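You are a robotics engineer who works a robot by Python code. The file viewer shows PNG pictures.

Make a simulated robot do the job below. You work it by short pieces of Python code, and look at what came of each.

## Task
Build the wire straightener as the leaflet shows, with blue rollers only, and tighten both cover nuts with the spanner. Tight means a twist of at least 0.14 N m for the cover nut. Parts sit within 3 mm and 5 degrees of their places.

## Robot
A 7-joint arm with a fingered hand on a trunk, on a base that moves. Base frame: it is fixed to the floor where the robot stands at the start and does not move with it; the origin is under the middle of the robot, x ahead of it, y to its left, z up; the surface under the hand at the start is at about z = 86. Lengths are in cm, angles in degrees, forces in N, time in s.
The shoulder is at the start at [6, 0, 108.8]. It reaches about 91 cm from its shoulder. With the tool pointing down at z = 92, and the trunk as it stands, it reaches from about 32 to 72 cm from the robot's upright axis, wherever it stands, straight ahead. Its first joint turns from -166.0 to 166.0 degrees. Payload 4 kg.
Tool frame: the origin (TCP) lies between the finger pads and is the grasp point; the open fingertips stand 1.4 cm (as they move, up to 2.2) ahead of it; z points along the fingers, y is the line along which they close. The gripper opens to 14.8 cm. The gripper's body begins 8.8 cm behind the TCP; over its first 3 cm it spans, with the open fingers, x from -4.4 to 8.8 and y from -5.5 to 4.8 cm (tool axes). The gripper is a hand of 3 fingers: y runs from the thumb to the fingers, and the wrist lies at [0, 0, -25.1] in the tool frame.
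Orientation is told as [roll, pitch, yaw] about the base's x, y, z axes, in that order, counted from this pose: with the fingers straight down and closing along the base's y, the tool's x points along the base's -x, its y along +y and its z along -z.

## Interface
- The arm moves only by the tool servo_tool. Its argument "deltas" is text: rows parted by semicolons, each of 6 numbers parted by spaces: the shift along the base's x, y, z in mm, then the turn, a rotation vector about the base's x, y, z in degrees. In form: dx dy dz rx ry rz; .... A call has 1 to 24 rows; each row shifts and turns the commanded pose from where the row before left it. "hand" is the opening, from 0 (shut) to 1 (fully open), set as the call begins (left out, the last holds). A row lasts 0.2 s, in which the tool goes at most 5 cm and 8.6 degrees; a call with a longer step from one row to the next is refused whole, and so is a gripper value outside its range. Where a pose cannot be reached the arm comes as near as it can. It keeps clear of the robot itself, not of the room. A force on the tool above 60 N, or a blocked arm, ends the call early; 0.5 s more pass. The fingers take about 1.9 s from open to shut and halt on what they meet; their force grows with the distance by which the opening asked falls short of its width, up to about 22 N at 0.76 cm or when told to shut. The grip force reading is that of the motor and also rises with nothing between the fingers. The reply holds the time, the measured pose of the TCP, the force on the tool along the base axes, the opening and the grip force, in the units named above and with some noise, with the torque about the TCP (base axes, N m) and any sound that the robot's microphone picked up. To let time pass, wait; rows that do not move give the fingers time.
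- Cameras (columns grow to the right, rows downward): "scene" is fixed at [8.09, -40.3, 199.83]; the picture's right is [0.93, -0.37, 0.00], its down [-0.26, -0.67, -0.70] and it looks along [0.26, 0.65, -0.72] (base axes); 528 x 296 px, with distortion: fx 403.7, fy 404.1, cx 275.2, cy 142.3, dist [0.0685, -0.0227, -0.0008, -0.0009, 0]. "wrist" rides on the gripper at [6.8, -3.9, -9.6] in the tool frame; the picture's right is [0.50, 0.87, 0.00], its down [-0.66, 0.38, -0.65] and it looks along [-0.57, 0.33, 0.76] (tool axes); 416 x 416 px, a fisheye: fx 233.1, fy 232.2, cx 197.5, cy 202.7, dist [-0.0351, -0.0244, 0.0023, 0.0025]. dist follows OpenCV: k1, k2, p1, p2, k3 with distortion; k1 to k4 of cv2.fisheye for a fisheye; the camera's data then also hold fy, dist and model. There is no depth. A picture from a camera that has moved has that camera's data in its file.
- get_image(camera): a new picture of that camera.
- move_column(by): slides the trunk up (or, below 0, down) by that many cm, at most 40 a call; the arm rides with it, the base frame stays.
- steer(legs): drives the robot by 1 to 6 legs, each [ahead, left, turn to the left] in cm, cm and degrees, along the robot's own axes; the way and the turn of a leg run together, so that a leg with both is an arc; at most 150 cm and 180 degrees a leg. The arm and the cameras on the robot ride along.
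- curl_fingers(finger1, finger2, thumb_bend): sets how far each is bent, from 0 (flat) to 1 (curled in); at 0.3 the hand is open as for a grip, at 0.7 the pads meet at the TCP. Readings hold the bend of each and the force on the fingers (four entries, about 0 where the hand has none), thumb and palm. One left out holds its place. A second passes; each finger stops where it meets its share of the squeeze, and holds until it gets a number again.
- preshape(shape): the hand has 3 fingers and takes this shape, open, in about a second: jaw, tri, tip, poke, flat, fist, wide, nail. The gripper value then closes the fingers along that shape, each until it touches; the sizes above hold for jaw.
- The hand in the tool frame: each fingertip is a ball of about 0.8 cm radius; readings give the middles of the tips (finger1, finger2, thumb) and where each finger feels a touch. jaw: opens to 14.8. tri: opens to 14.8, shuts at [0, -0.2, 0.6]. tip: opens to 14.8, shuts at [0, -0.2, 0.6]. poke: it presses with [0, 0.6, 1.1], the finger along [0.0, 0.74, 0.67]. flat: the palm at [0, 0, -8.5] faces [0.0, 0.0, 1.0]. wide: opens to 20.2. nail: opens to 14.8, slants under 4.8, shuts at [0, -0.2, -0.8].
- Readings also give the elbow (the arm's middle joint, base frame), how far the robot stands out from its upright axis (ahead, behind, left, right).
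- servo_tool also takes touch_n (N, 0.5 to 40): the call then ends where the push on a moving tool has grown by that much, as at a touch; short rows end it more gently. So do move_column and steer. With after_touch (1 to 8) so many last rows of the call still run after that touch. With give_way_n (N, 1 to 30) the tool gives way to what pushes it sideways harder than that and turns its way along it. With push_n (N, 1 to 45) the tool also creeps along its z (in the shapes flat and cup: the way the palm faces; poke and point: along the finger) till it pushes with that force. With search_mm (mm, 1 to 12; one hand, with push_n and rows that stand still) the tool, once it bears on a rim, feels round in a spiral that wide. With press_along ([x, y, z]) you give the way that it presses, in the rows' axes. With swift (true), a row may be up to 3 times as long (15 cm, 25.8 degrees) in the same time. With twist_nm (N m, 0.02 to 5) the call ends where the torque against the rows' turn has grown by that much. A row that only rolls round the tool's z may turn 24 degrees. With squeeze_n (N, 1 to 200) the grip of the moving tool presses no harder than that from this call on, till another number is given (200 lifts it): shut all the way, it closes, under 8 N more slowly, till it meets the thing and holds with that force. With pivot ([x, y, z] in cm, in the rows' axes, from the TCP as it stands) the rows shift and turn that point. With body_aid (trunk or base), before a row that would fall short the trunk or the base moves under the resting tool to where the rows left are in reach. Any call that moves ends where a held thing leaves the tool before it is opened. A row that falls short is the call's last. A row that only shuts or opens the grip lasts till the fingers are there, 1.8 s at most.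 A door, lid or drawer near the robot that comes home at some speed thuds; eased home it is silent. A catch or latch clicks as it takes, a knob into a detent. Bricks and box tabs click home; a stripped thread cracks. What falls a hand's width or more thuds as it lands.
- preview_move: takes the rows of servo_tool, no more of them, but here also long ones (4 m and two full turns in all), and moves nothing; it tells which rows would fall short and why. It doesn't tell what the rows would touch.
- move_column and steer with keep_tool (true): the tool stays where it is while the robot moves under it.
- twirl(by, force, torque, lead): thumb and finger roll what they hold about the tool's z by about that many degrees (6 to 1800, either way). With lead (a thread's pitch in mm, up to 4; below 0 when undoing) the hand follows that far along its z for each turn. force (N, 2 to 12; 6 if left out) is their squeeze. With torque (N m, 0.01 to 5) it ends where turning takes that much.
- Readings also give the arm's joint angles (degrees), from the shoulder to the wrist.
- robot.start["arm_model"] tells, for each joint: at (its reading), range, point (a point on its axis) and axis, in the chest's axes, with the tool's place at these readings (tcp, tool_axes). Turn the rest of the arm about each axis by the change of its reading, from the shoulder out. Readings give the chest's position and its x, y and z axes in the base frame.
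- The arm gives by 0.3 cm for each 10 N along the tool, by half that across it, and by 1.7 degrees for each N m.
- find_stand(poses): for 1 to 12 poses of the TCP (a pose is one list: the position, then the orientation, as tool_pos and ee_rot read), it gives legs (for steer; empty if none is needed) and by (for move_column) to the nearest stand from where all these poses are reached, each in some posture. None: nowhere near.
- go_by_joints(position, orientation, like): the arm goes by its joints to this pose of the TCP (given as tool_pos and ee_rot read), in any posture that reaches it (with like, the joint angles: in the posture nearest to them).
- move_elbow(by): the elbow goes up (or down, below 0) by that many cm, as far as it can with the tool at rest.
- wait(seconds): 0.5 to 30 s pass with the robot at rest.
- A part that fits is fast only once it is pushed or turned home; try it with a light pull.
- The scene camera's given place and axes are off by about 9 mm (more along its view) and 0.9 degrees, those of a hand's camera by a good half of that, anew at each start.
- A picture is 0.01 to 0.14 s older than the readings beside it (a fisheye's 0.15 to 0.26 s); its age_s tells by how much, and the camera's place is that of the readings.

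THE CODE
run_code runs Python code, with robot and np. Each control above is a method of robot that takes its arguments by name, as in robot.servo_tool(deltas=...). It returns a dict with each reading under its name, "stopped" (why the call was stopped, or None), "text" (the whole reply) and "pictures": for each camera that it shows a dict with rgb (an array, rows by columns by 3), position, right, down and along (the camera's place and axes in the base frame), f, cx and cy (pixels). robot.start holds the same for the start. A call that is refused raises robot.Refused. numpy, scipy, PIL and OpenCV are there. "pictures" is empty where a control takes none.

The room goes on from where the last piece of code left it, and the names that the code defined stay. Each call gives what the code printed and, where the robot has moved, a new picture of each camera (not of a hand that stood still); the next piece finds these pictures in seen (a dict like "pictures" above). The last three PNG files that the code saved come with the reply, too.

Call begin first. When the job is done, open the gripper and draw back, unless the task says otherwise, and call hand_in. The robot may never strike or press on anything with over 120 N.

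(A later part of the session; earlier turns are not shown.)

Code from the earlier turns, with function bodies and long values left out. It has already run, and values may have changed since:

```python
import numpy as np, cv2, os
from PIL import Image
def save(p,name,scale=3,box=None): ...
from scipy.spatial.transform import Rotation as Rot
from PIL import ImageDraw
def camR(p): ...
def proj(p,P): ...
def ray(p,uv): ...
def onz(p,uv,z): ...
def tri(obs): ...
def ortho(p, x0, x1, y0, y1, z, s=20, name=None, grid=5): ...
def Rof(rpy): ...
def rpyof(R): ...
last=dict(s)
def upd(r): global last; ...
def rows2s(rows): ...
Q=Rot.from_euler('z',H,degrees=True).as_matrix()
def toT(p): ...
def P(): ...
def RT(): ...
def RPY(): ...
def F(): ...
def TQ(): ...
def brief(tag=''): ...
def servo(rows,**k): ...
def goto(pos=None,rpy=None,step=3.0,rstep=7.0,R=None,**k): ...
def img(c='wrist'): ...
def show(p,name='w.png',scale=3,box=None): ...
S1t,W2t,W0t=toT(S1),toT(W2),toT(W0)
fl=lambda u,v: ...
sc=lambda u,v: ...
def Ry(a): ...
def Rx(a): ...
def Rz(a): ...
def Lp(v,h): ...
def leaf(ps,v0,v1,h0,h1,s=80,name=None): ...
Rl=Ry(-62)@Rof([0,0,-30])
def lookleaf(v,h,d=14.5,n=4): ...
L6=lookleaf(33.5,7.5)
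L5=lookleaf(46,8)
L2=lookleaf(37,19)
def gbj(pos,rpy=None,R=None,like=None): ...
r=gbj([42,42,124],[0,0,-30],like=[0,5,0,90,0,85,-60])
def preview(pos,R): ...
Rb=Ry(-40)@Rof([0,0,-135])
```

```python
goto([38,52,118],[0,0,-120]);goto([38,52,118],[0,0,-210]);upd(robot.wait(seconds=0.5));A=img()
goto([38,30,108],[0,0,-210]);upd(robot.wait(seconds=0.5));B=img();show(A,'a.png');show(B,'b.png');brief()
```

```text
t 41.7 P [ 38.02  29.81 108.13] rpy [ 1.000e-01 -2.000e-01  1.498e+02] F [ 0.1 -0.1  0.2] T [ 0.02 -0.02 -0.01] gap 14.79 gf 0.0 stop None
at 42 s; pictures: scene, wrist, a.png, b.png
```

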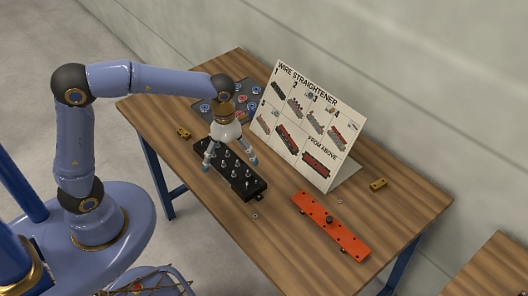

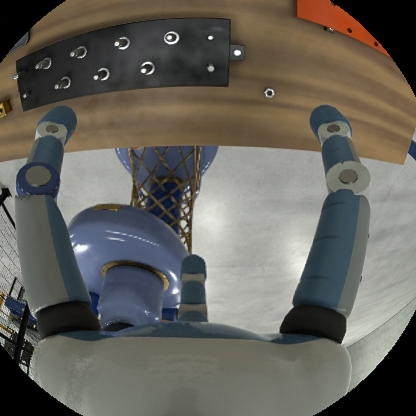

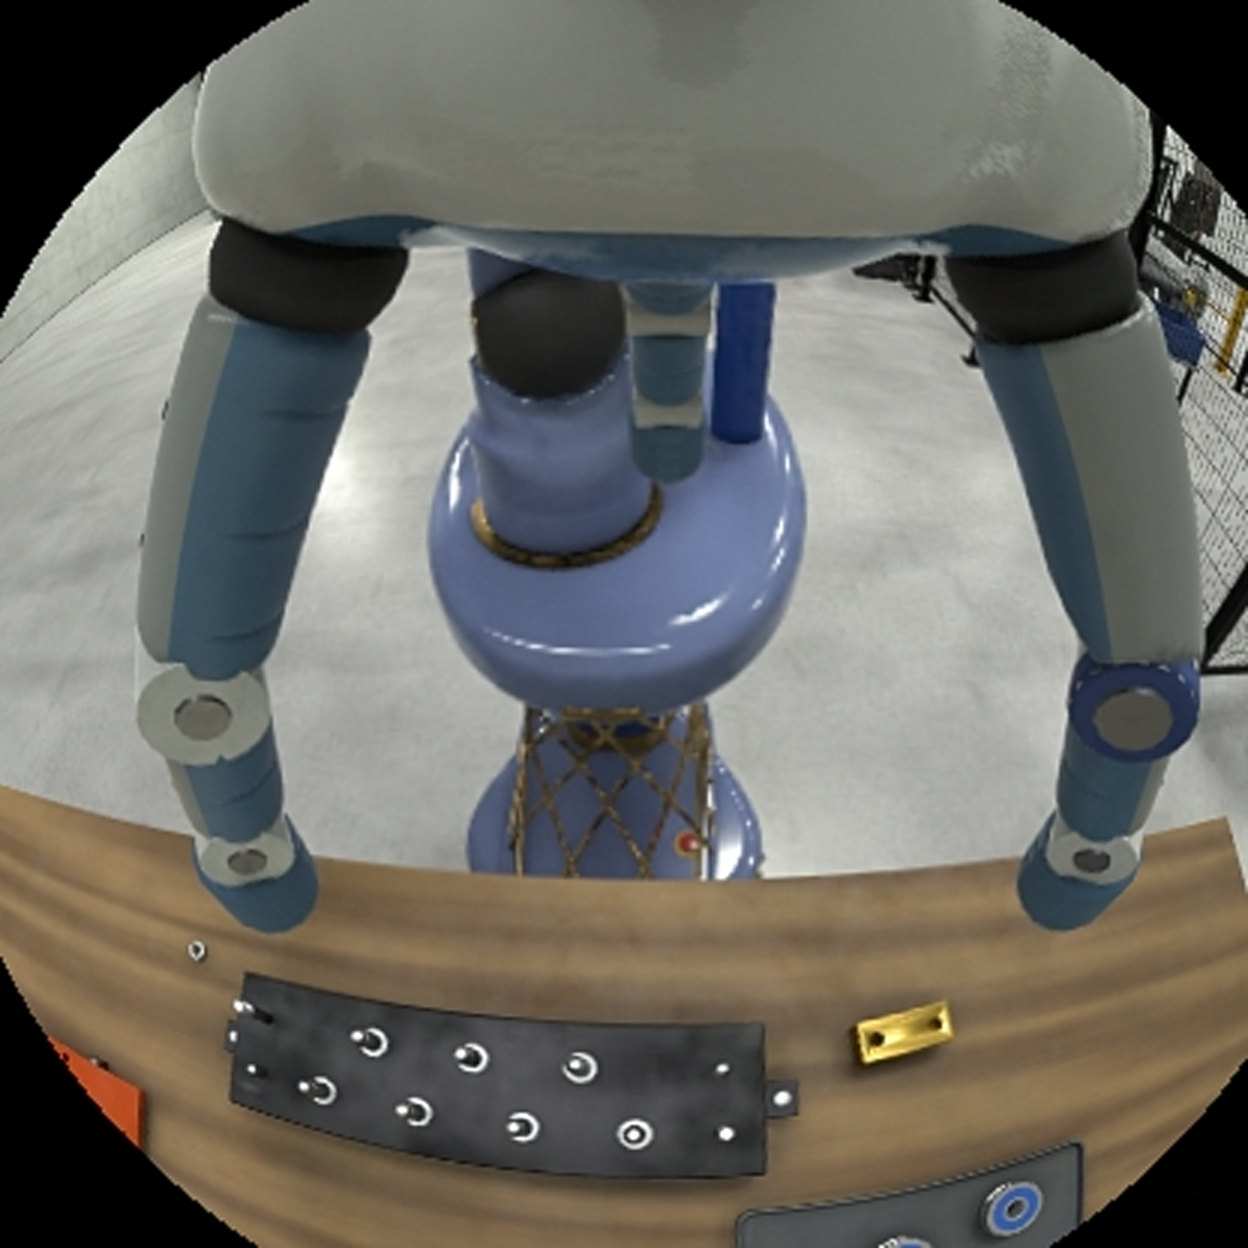

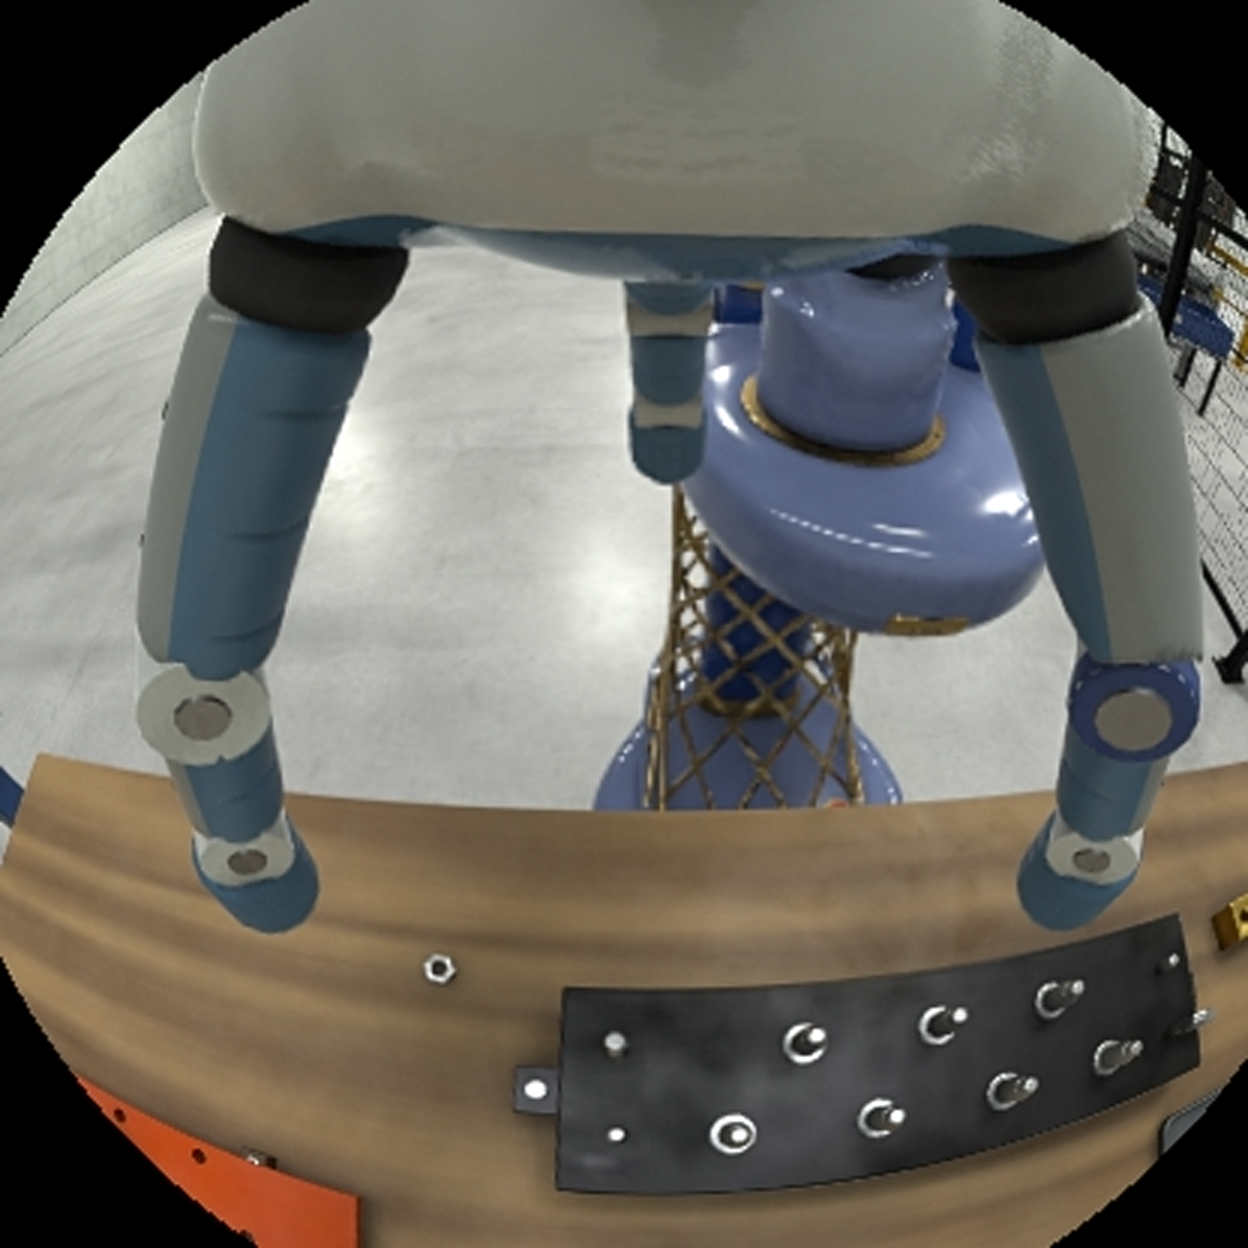

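```python
for nm,p,uv in [('A',A,fl(620,712)),('B',B,fl(930,634)),('W2',W2t,fl(640,1183)),('W2base',W2t,fl(660,1135))]:
    print(nm,p['position'].round(1),[(z,onz(p,uv,z)[0][:2].round(1).tolist()) for z in (92,88,84,80,76,60,30)])
print(tri([(A,fl(565,563)),(B,fl(870,460))]))
print('edge',tri([(A,fl(244,972)),(B,fl(564,988))]))
print('nut',tri([(A,fl(196,950)),(B,fl(439,968))]))
print(Q.T@np.array(last['chest position']))
```

```text
A [ 45.5  52.  127.6] [(92, [20.7, 49.7]), (88, [17.9, 49.5]), (84, [15.2, 49.2]), (80, [12.4, 49.0]), (76, [9.6, 48.7]), (60, [-1.5, 47.7]), (30, [-22.4, 45.8])]
B [ 45.9  29.8 117.7] [(92, [23.3, 44.2]), (88, [19.8, 46.5]), (84, [16.3, 48.7]), (80, [12.8, 51.0]), (76, [9.2, 53.2]), (60, [-4.8, 62.2]), (30, [-31.2, 79.1])]
W2 [ 20.7  43.6 131.6] [(92, [16.9, 44.1]), (88, [16.6, 44.2]), (84, [16.2, 44.2]), (80, [15.8, 44.3]), (76, [15.4, 44.4]), (60, [13.9, 44.6]), (30, [11.1, 45.0])]
W2base [ 20.7  43.6 131.6] [(92, [20.0, 43.1]), (88, [19.9, 43.0]), (84, [19.8, 42.9]), (80, [19.8, 42.9]), (76, [19.7, 42.8]), (60, [19.4, 42.6]), (30, [18.9, 42.3])]
(array([ 6.54106146, 44.95980077, 91.39488365]), [array([-0.02, -0.11]), array([0.03, 0.11])])
edge (array([39.59298244, 25.98791808, 88.06146842]), [array([-0.04, -0.55]), array([0.1 , 0.83])])
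nut (array([38.55501339, 19.60103195, 85.50789677]), [array([-0.05, -0.37]), array([0.08, 0.56])])
[ -6.52296896  43.74586696 108.78      ]
at 42 s; pictures: none, as the robot has not moved
```

```python
goto([40,50,122],[0,0,-130]);
r=upd(robot.steer(legs=[[8,10,0]],touch_n=10));print(r['text'])
print(Q.T@np.array(last['chest position']))
Rb=Ry(-45)@Rof([0,0,-120])
for pos in ([80,66,118],[84,64,112],[78,66,120]):
    preview(pos,Rb)
```

```text
t: 48.0
tool_pos: [26.88, 71.96, 122.05]
ee_rot: [-0.2, -0.1, -111.9]
force: [0.5, -0.2, 0.0]
ft_torque: [-0.04, -0.02, -0.01]
finger_gap: 14.79
gripper_force: 0.0
shape: jaw
bend: [0.3, 0.3, 0.3]
finger forces: [0.0, 0.1, 0.1, 0.0, 0.1, 0.1]
fingertips: [[7.05, 4.12, 0.58], [-7.06, 4.01, 0.62], [0.0, -8.24, 0.62]]
joint angles: [-12.0, 9.1, -3.0, 77.2, 0.5, 93.8, 48.7]
elbow: [-1.63, 57.56, 141.63]
trunk travel left (down, up): [-52.3, 6.7]
robot x, y, heading: [-14.73, 51.43, 17.9]
stands out: [55.1, 32.8, 34.0, 32.4]
chest position: [-15.03, 51.47, 108.76]
chest axes: [[0.9517, 0.307, 0.0002], [-0.307, 0.9517, 0.0], [-0.0002, 0.0, 1.0]]
[  1.79779832  53.58945532 108.76      ]
every row is in reach
fingertips at the last pose, as now bent (base frame): [[59.3, 93.3, 122.6], [58.4, 80.1, 117.6], [49.8, 90.2, 112.6]]
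every row is in reach
fingertips at the last pose, as now bent (base frame): [[63.7, 92.7, 116.6], [62.8, 79.4, 111.6], [54.2, 89.5, 106.6]]
every row is in reach
fingertips at the last pose, as now bent (base frame): [[57.4, 92.7, 124.6], [56.5, 79.5, 119.6], [47.9, 89.6, 114.6]]
at 48 s; pictures: scene, wrist
```

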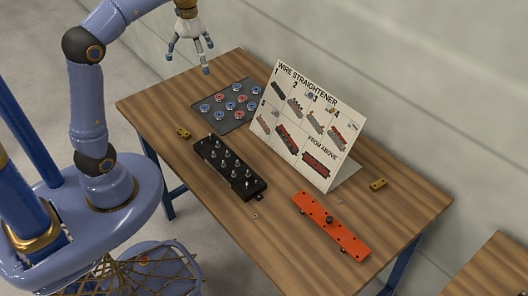

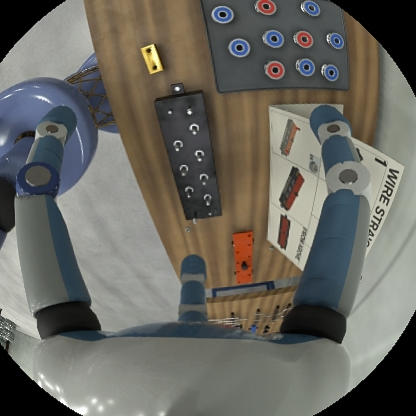

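```python
goto([65,68,122],R=Rb);goto([82,68,116],R=Rb);upd(robot.wait(seconds=0.5));brief();A=img();show(A,'a.png')
```

```text
t 52.2 P [ 82.16  68.13 115.81] rpy [  40.7   20.9 -112.3] F [-0.1 -0.6 -0.3] T [0. 0. 0.] gap 14.79 gf 0.1 stop None
at 52 s; pictures: scene, wrist, a.png
```

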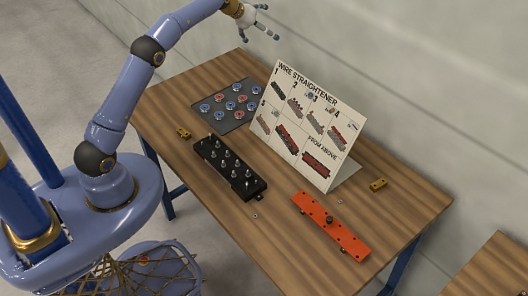

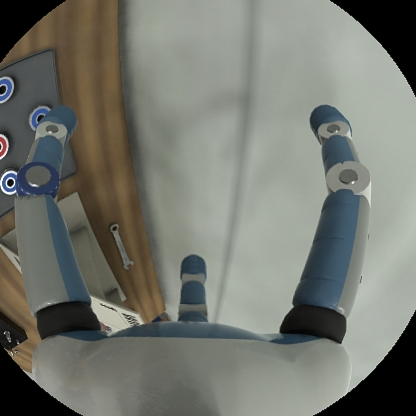

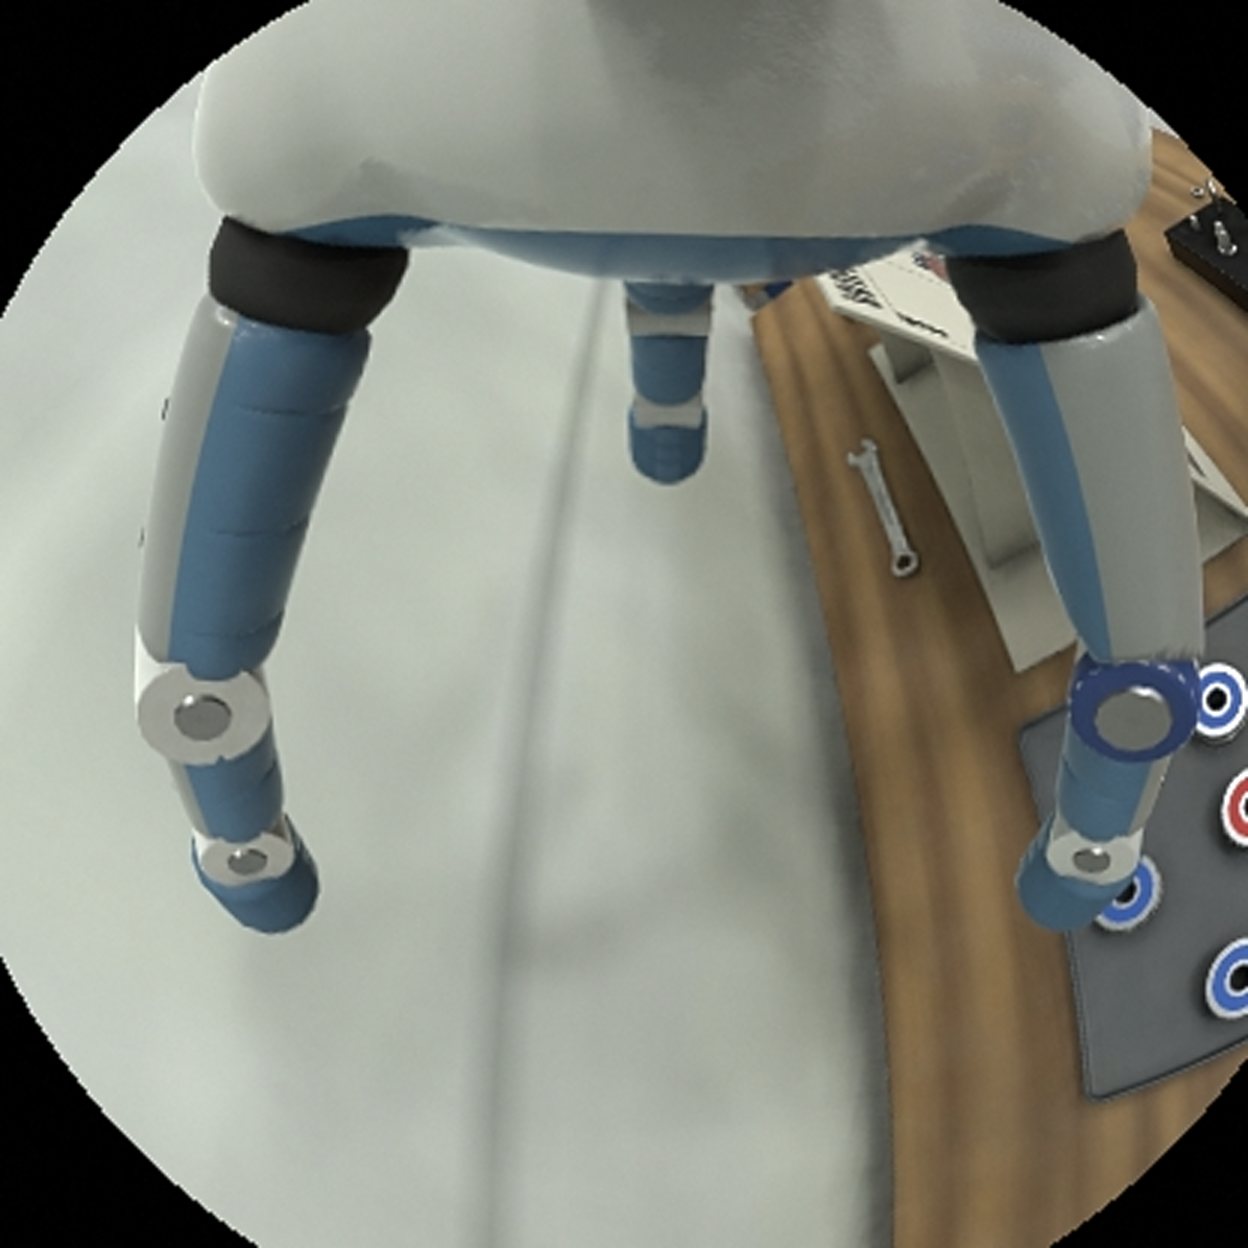

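```python
Rb2=Ry(-35)@Rof([0,0,-140])
preview([83,52,123],Rb2)
goto([81,64,123],R=Rb);goto([82,52,124],R=Rb2);upd(robot.wait(seconds=0.5));brief();B=img();show(B,'b.png')
ortho(A,70,100,15,70,86,22,'o1.png',grid=5);ortho(B,70,100,15,70,86,22,'o2.png',grid=5);print(last['text'])
```

```text
would fall short: row 1 (row 1: the arm is stretched; short by 8.5 cm and 11.0 degrees; no clear posture reaches the last pose from here; it does with the base 10.0 cm ahead and 0.0 to the left; it does with the tool turned by [7.0, -29.0, -1.0] degrees about the base axes; with body_aid the robot looks for a place from which the rows are in reach)
fingertips at the last pose, as now bent (base frame): [[68.9, 78.8, 127.3], [63.3, 67.4, 121.1], [57.0, 80.0, 119.6]]
 t 54.5 P [ 81.3   59.4  123.43] rpy [  35.5   23.5 -119.6] F [-0.1  0.6 -0.1] T [-0.   -0.01 -0.01] gap 14.79 gf 0.0 stop None
t: 54.5
tool_pos: [58.68, 81.82, 123.43]
ee_rot: [35.5, 23.5, -101.4]
force: [-0.3, 0.5, -0.1]
mean force: [0.11, -0.03, -0.24]
ft_torque: [0.0, -0.01, -0.01]
finger_gap: 14.79
gripper_force: 0.0
shape: jaw
bend: [0.3, 0.3, 0.3]
finger forces: [0.1, 0.0, 0.0, 0.0, 0.0, 0.0]
fingertips: [[7.05, 4.12, 0.58], [-7.06, 4.01, 0.62], [0.0, -8.24, 0.62]]
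joint angles: [-6.0, 53.9, 3.7, 12.0, -8.1, 72.7, 43.4]
elbow: [17.41, 65.23, 125.7]
trunk travel left (down, up): [-52.3, 6.7]
robot x, y, heading: [-14.74, 51.42, 17.9]
stands out: [87.0, 32.8, 34.0, 32.4]
chest position: [-15.08, 51.34, 108.73]
chest axes: [[0.9517, 0.307, -0.0002], [-0.307, 0.9517, -0.0001], [0.0001, 0.0001, 1.0]]
at 54 s; pictures: scene, wrist, b.png, o1.png, o2.png
```

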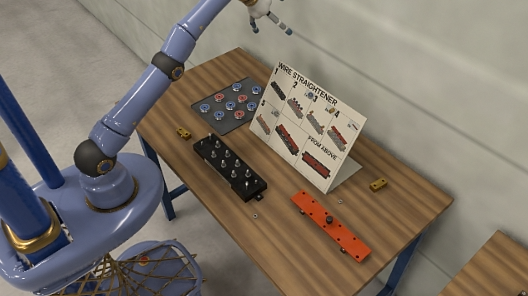

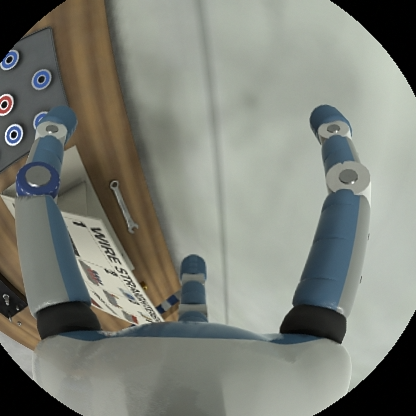

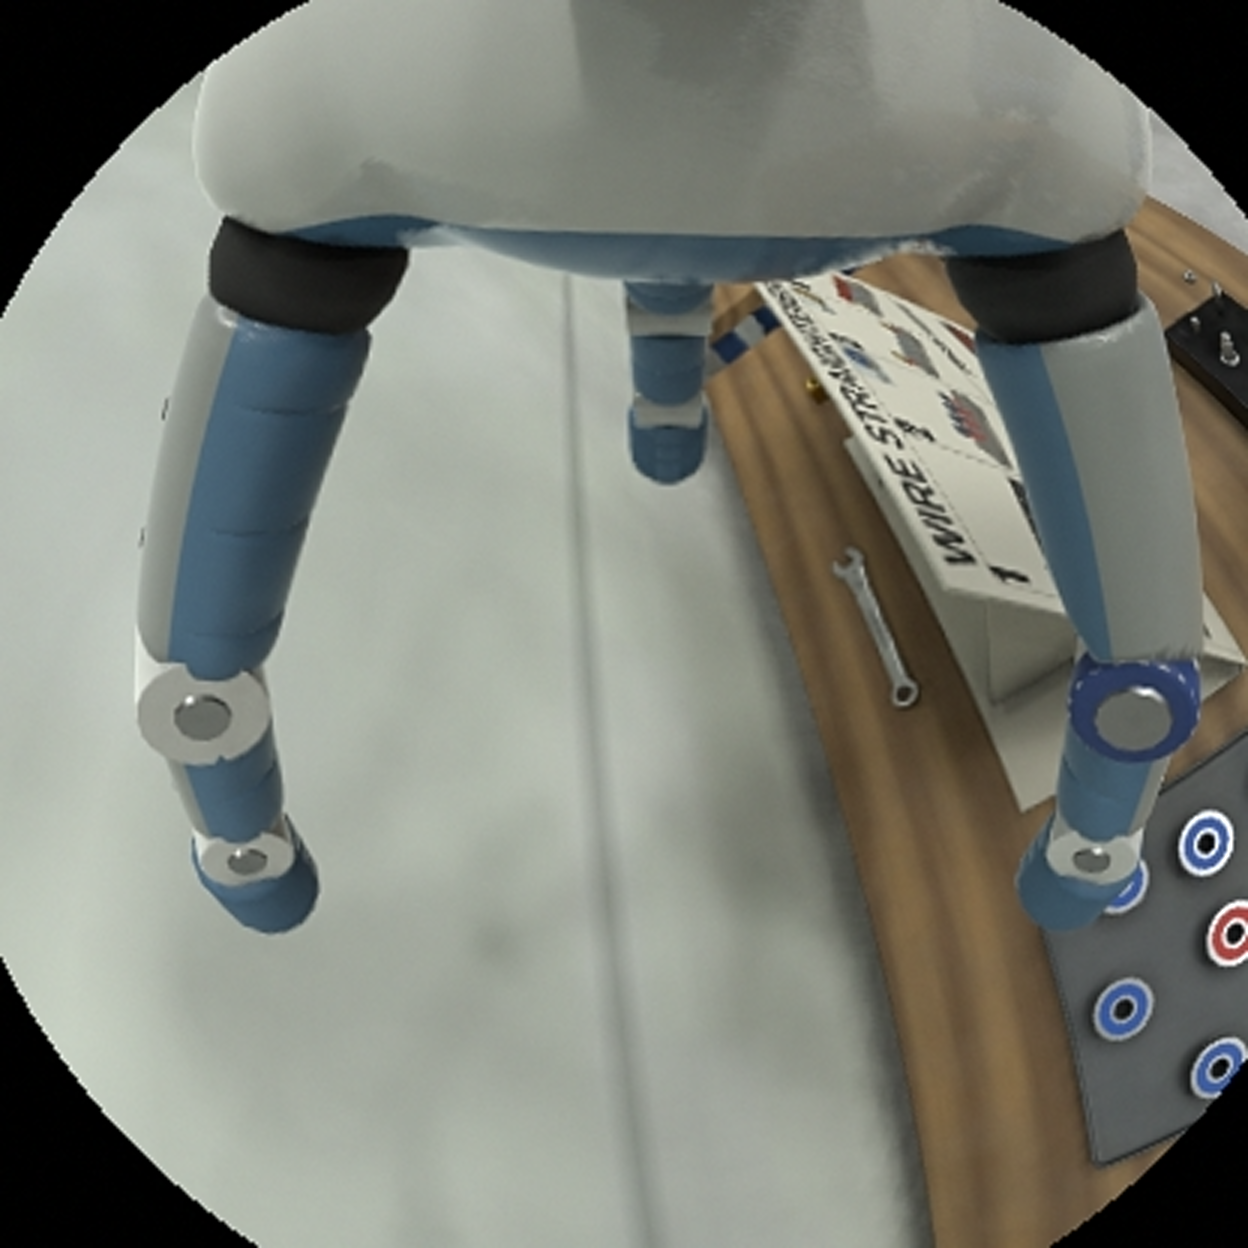

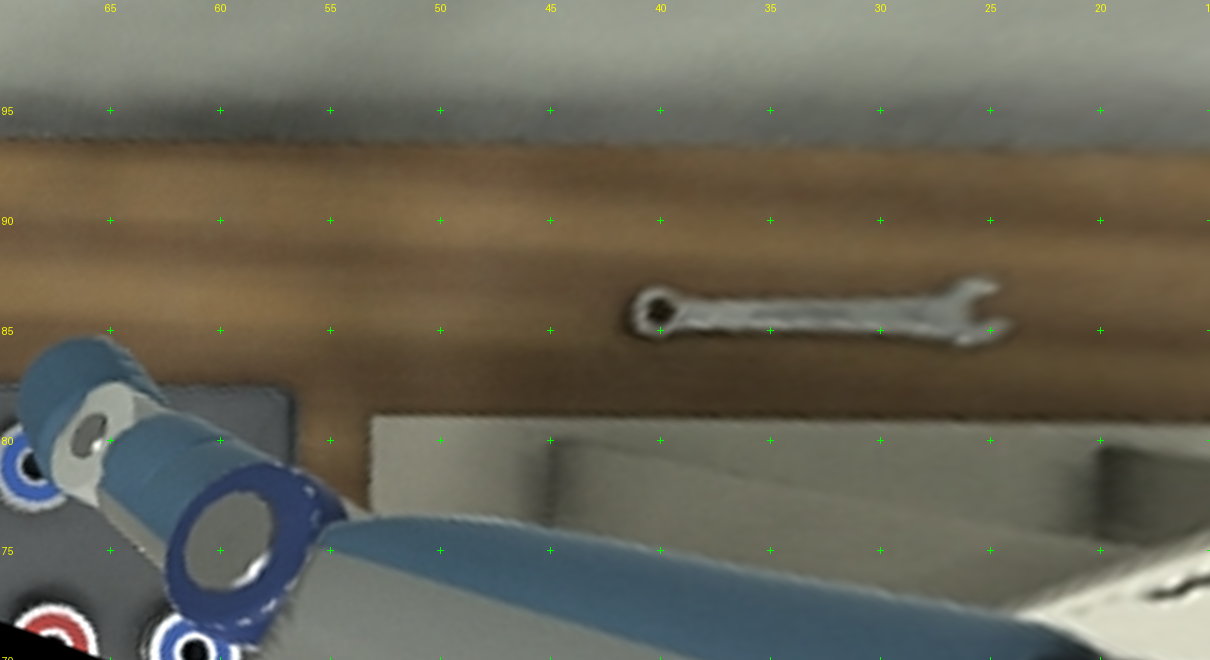

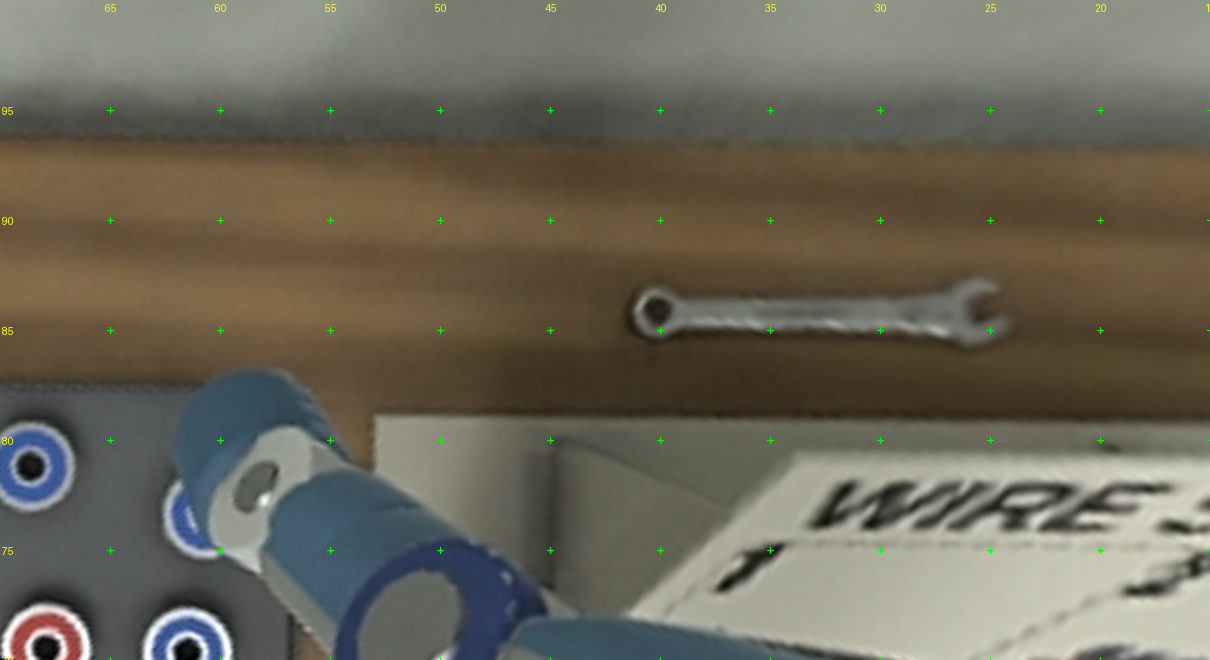

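```python
SPA,SPB=A,B
goto([70,66,123],R=Rb);goto([48,70,120],[0,0,-120]);brief()
Rs=Rx(-20)@Rof([0,0,-120])
preview([18,104,108],Rs)
goto([36,92,116],[0,0,-120]);goto([18,102,106],R=Rs);upd(robot.wait(seconds=0.5));brief();A=img();show(A,'a.png');print(last['text'])
```

```text
t 58.2 P [ 47.97  69.97 120.15] rpy [   0.2    0.2 -120.3] F [ 0.3  0.6 -0.1] T [-0.05  0.01 -0.01] gap 14.79 gf 0.0 stop None
every row is in reach
fingertips at the last pose, as now bent (base frame): [[-9.8, 110.1, 105.8], [-12.9, 96.9, 110.0], [-23.2, 105.6, 105.9]]
 t 63.1 P [ 18.17 102.09 105.95] rpy [  10.5  -17.  -121.7] F [-0.7 -0.4  0. ] T [-0.02 -0.   -0.02] gap 14.79 gf 0.0 stop None
t: 63.1
tool_pos: [-14.63, 102.66, 105.95]
ee_rot: [10.5, -17.0, -103.5]
force: [-0.5, -0.6, 0.0]
mean force: [0.19, 0.46, 0.35]
ft_torque: [-0.02, -0.01, -0.02]
finger_gap: 14.79
gripper_force: 0.0
shape: jaw
bend: [0.3, 0.3, 0.3]
finger forces: [0.0, 0.1, 0.1, 0.0, 0.0, 0.0]
fingertips: [[7.05, 4.12, 0.58], [-7.06, 4.01, 0.62], [0.0, -8.24, 0.62]]
joint angles: [-70.4, 43.9, 19.7, 56.2, -15.1, 101.7, 116.6]
elbow: [-9.7, 78.91, 130.41]
trunk travel left (down, up): [-52.3, 6.7]
robot x, y, heading: [-14.74, 51.42, 17.9]
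stands out: [26.1, 32.8, 62.8, 32.4]
chest position: [-15.04, 51.38, 108.72]
chest axes: [[0.9517, 0.3071, 0.0], [-0.3071, 0.9517, -0.0003], [-0.0001, 0.0003, 1.0]]
at 63 s; pictures: scene, wrist, a.png
```

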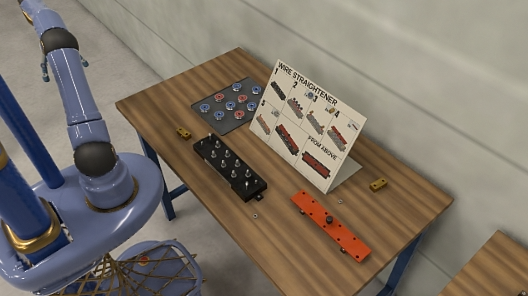

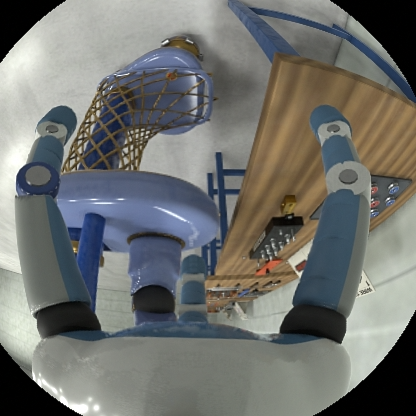

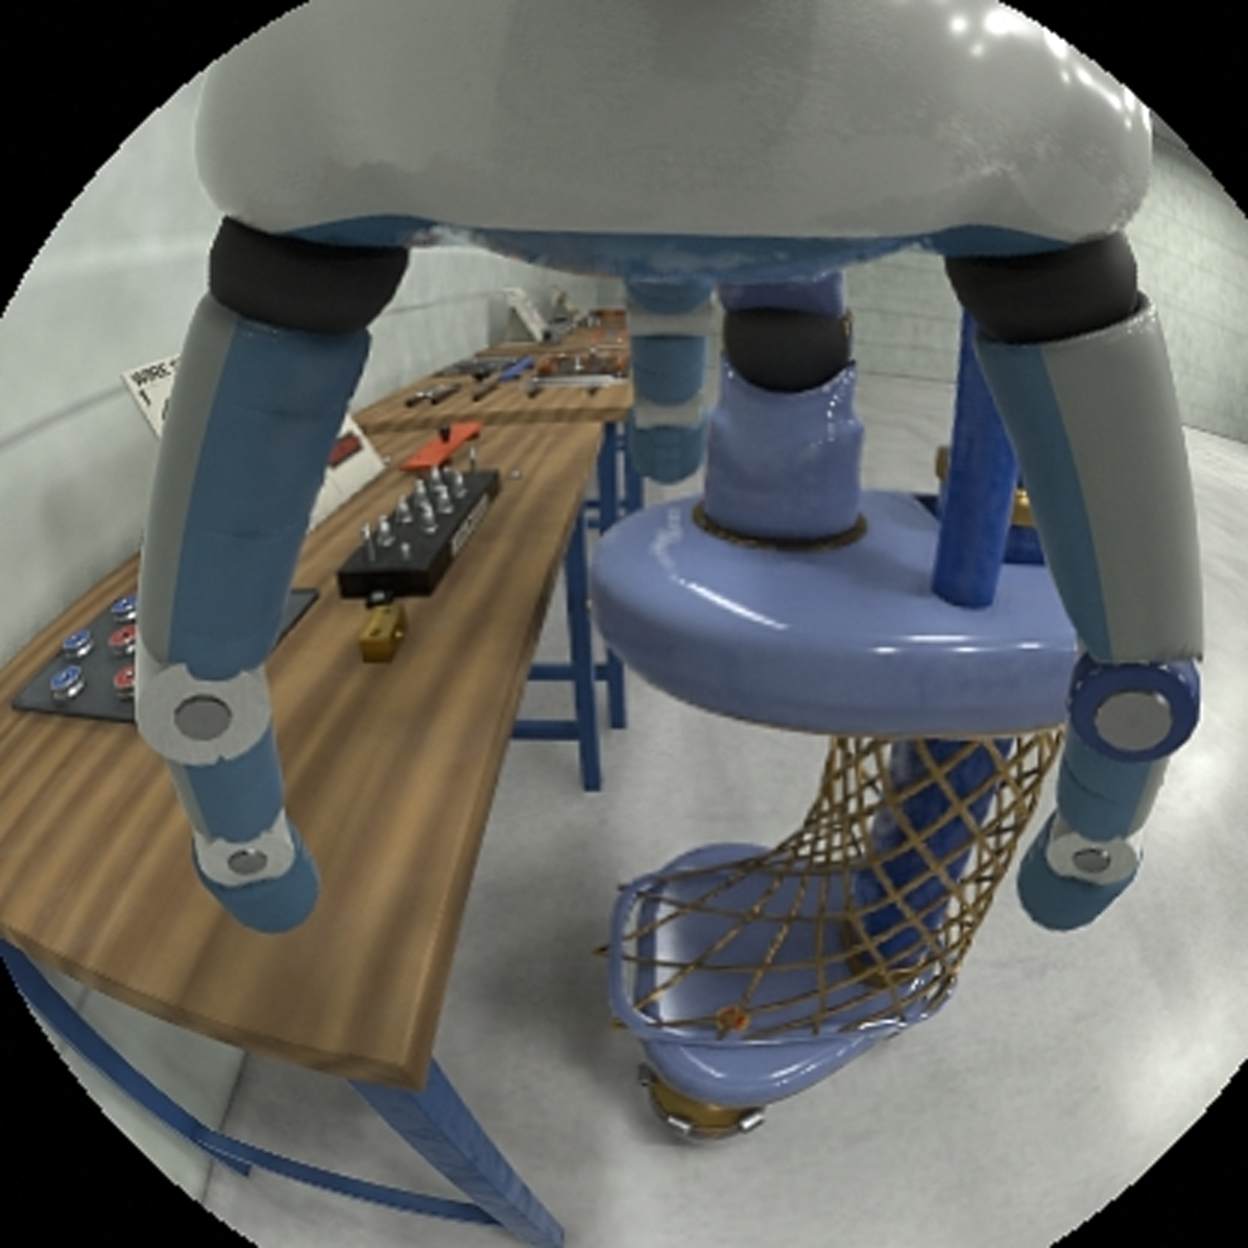

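```python
SideA=A
Rs2=Rx(-12)@Rof([0,0,-120])
preview([13,100,77],Rs2)
goto([13,100,77],R=Rs2,step=2);upd(robot.wait(seconds=0.5));brief();B=img();show(B,'b.png');SideB=B
def sidev(p,v,u0,u1,z0,z1,s,name):
    us=u1-(np.arange(int((u1-u0)*s))+.5)/s;zs=z1-(np.arange(int((z1-z0)*s))+.5)/s
    Z,U=np.meshgrid(zs,us,indexing='ij')
    uv=proj(p,np.stack([U,np.full_like(U,v),Z],-1)).astype(np.float32)
    I=Image.fromarray(cv2.remap(p['rgb'],uv[...,0],uv[...,1],cv2.INTER_CUBIC));D=ImageDraw.Draw(I)
    for z in np.arange(np.ceil(z0/5)*5,z1,5):
        D.text((2,(z1-z)*s-5),'%g'%z,fill=(255,255,0))
        for u in np.arange(np.ceil(u0/5)*5,u1,5):
            a=(u1-u)*s;b=(z1-z)*s;D.line([a-3,b,a+3,b],fill=(0,255,0));D.line([a,b-3,a,b+3],fill=(0,255,0))
    for u in np.arange(np.ceil(u0/5)*5,u1,5):D.text(((u1-u)*s-5,2),'%g'%u,fill=(255,255,0))
    I.save(name)
sidev(B,53.6,-30,50,20,110,12,'o1.png');print(B['position'])
```

```text
every row is in reach
fingertips at the last pose, as now bent (base frame): [[-13.4, 104.8, 75.7], [-16.4, 91.2, 78.3], [-26.9, 100.4, 75.8]]
 t 67.1 P [13.06 99.94 77.11] rpy [   6.   -10.9 -120.3] F [ 0.6 -0.2 -0.7] T [-0.02  0.01  0.03] gap 14.79 gf 0.1 stop None
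[ 13.23034792 109.68501672  84.68      ]
at 67 s; pictures: scene, wrist, b.png, o1.png
```

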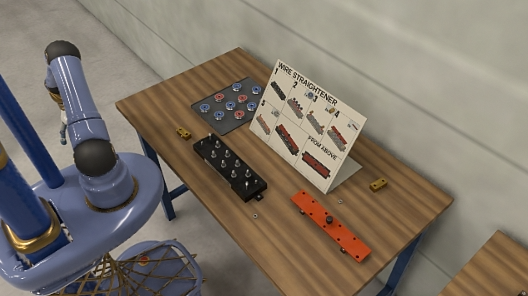

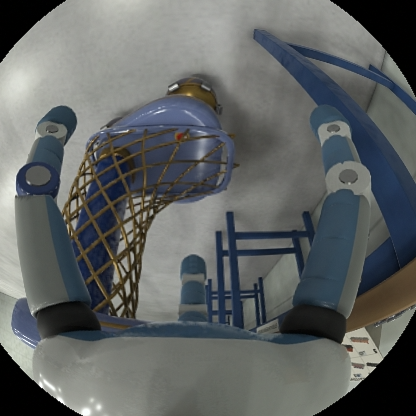

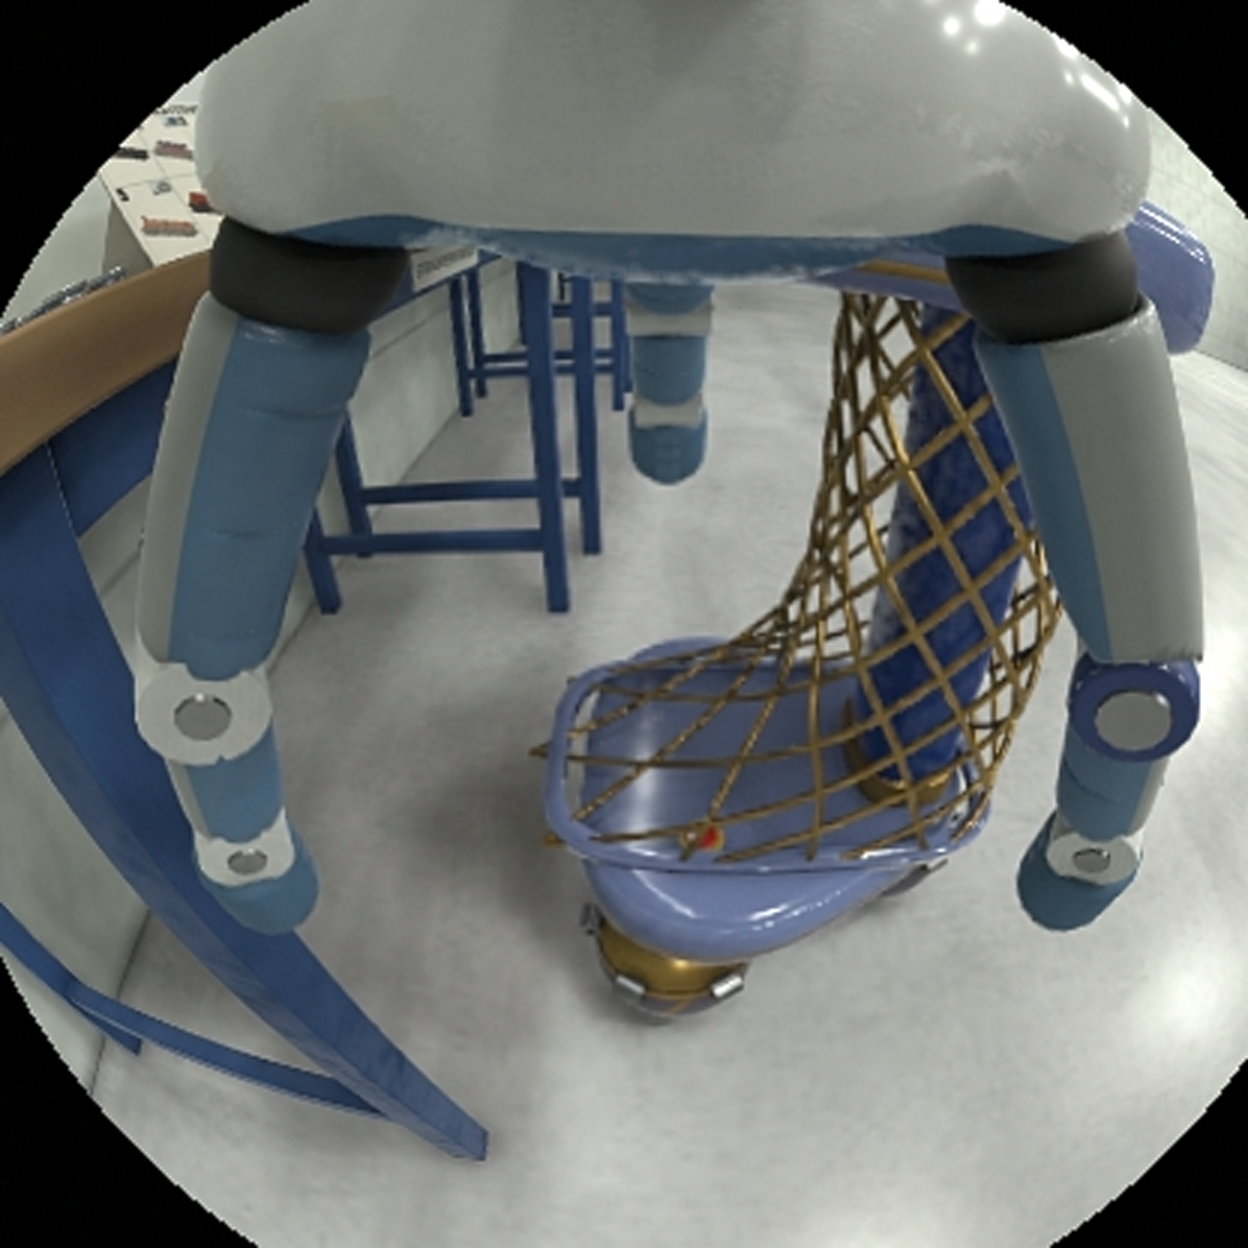

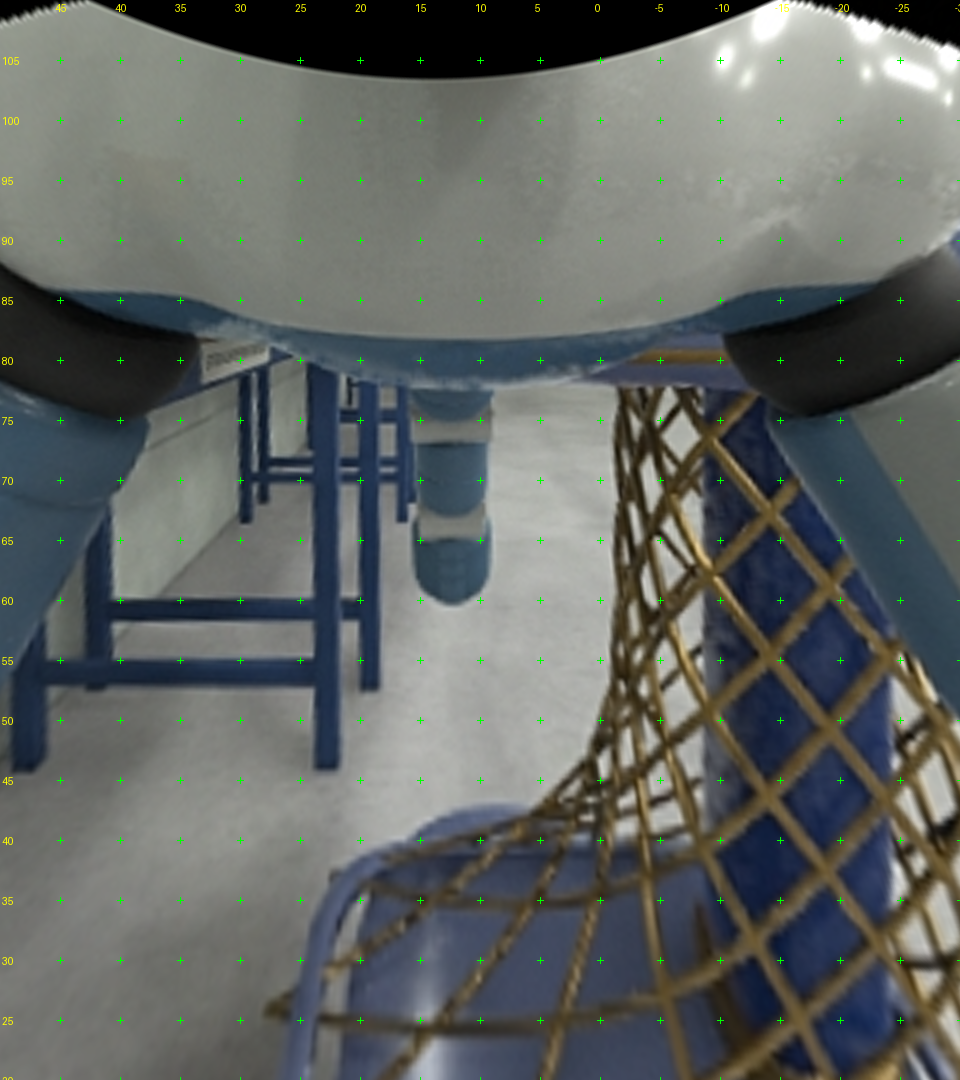

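```python
Rs3=Rx(-35)@Rof([0,0,-120])
preview([13,95,78],Rs3)
goto([13,95,78],R=Rs3,step=2);upd(robot.wait(seconds=0.5));brief();B=img();show(B,'b.png');SideC=B
sidev(B,53.6,-30,50,55,110,16,'o1.png');print(B['position'],last['text'])
```

```text
every row is in reach
fingertips at the last pose, as now bent (base frame): [[-11.6, 99.3, 75.3], [-15.2, 87.5, 82.3], [-25.1, 94.9, 75.2]]
 t 68.8 P [13.   94.91 78.04] rpy [  19.2  -29.3 -125.1] F [0.9 0.  0.6] T [-0.03  0.01 -0.03] gap 14.79 gf 0.0 stop None
[ 13.04928975 106.79709049  81.39      ] t: 68.8
tool_pos: [-17.29, 94.22, 78.04]
ee_rot: [19.2, -29.3, -106.9]
force: [0.9, 0.3, 0.6]
mean force: [0.12, 0.11, 0.2]
ft_torque: [-0.03, 0.0, -0.03]
finger_gap: 14.79
gripper_force: 0.0
shape: jaw
bend: [0.3, 0.3, 0.3]
finger forces: [0.0, 0.0, 0.0, 0.0, 0.0, 0.0]
fingertips: [[7.05, 4.12, 0.58], [-7.06, 4.01, 0.62], [0.0, -8.24, 0.62]]
joint angles: [-75.9, 64.7, 14.8, 75.1, -16.1, 77.2, 125.1]
elbow: [-12.57, 85.24, 119.94]
trunk travel left (down, up): [-52.3, 6.7]
robot x, y, heading: [-14.74, 51.42, 17.9]
stands out: [26.1, 32.8, 61.2, 32.4]
chest position: [-15.17, 51.3, 108.94]
chest axes: [[0.9517, 0.307, 0.0], [-0.307, 0.9517, -0.0003], [-0.0001, 0.0002, 1.0]]
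at 69 s; pictures: scene, wrist, b.png, o1.png
```

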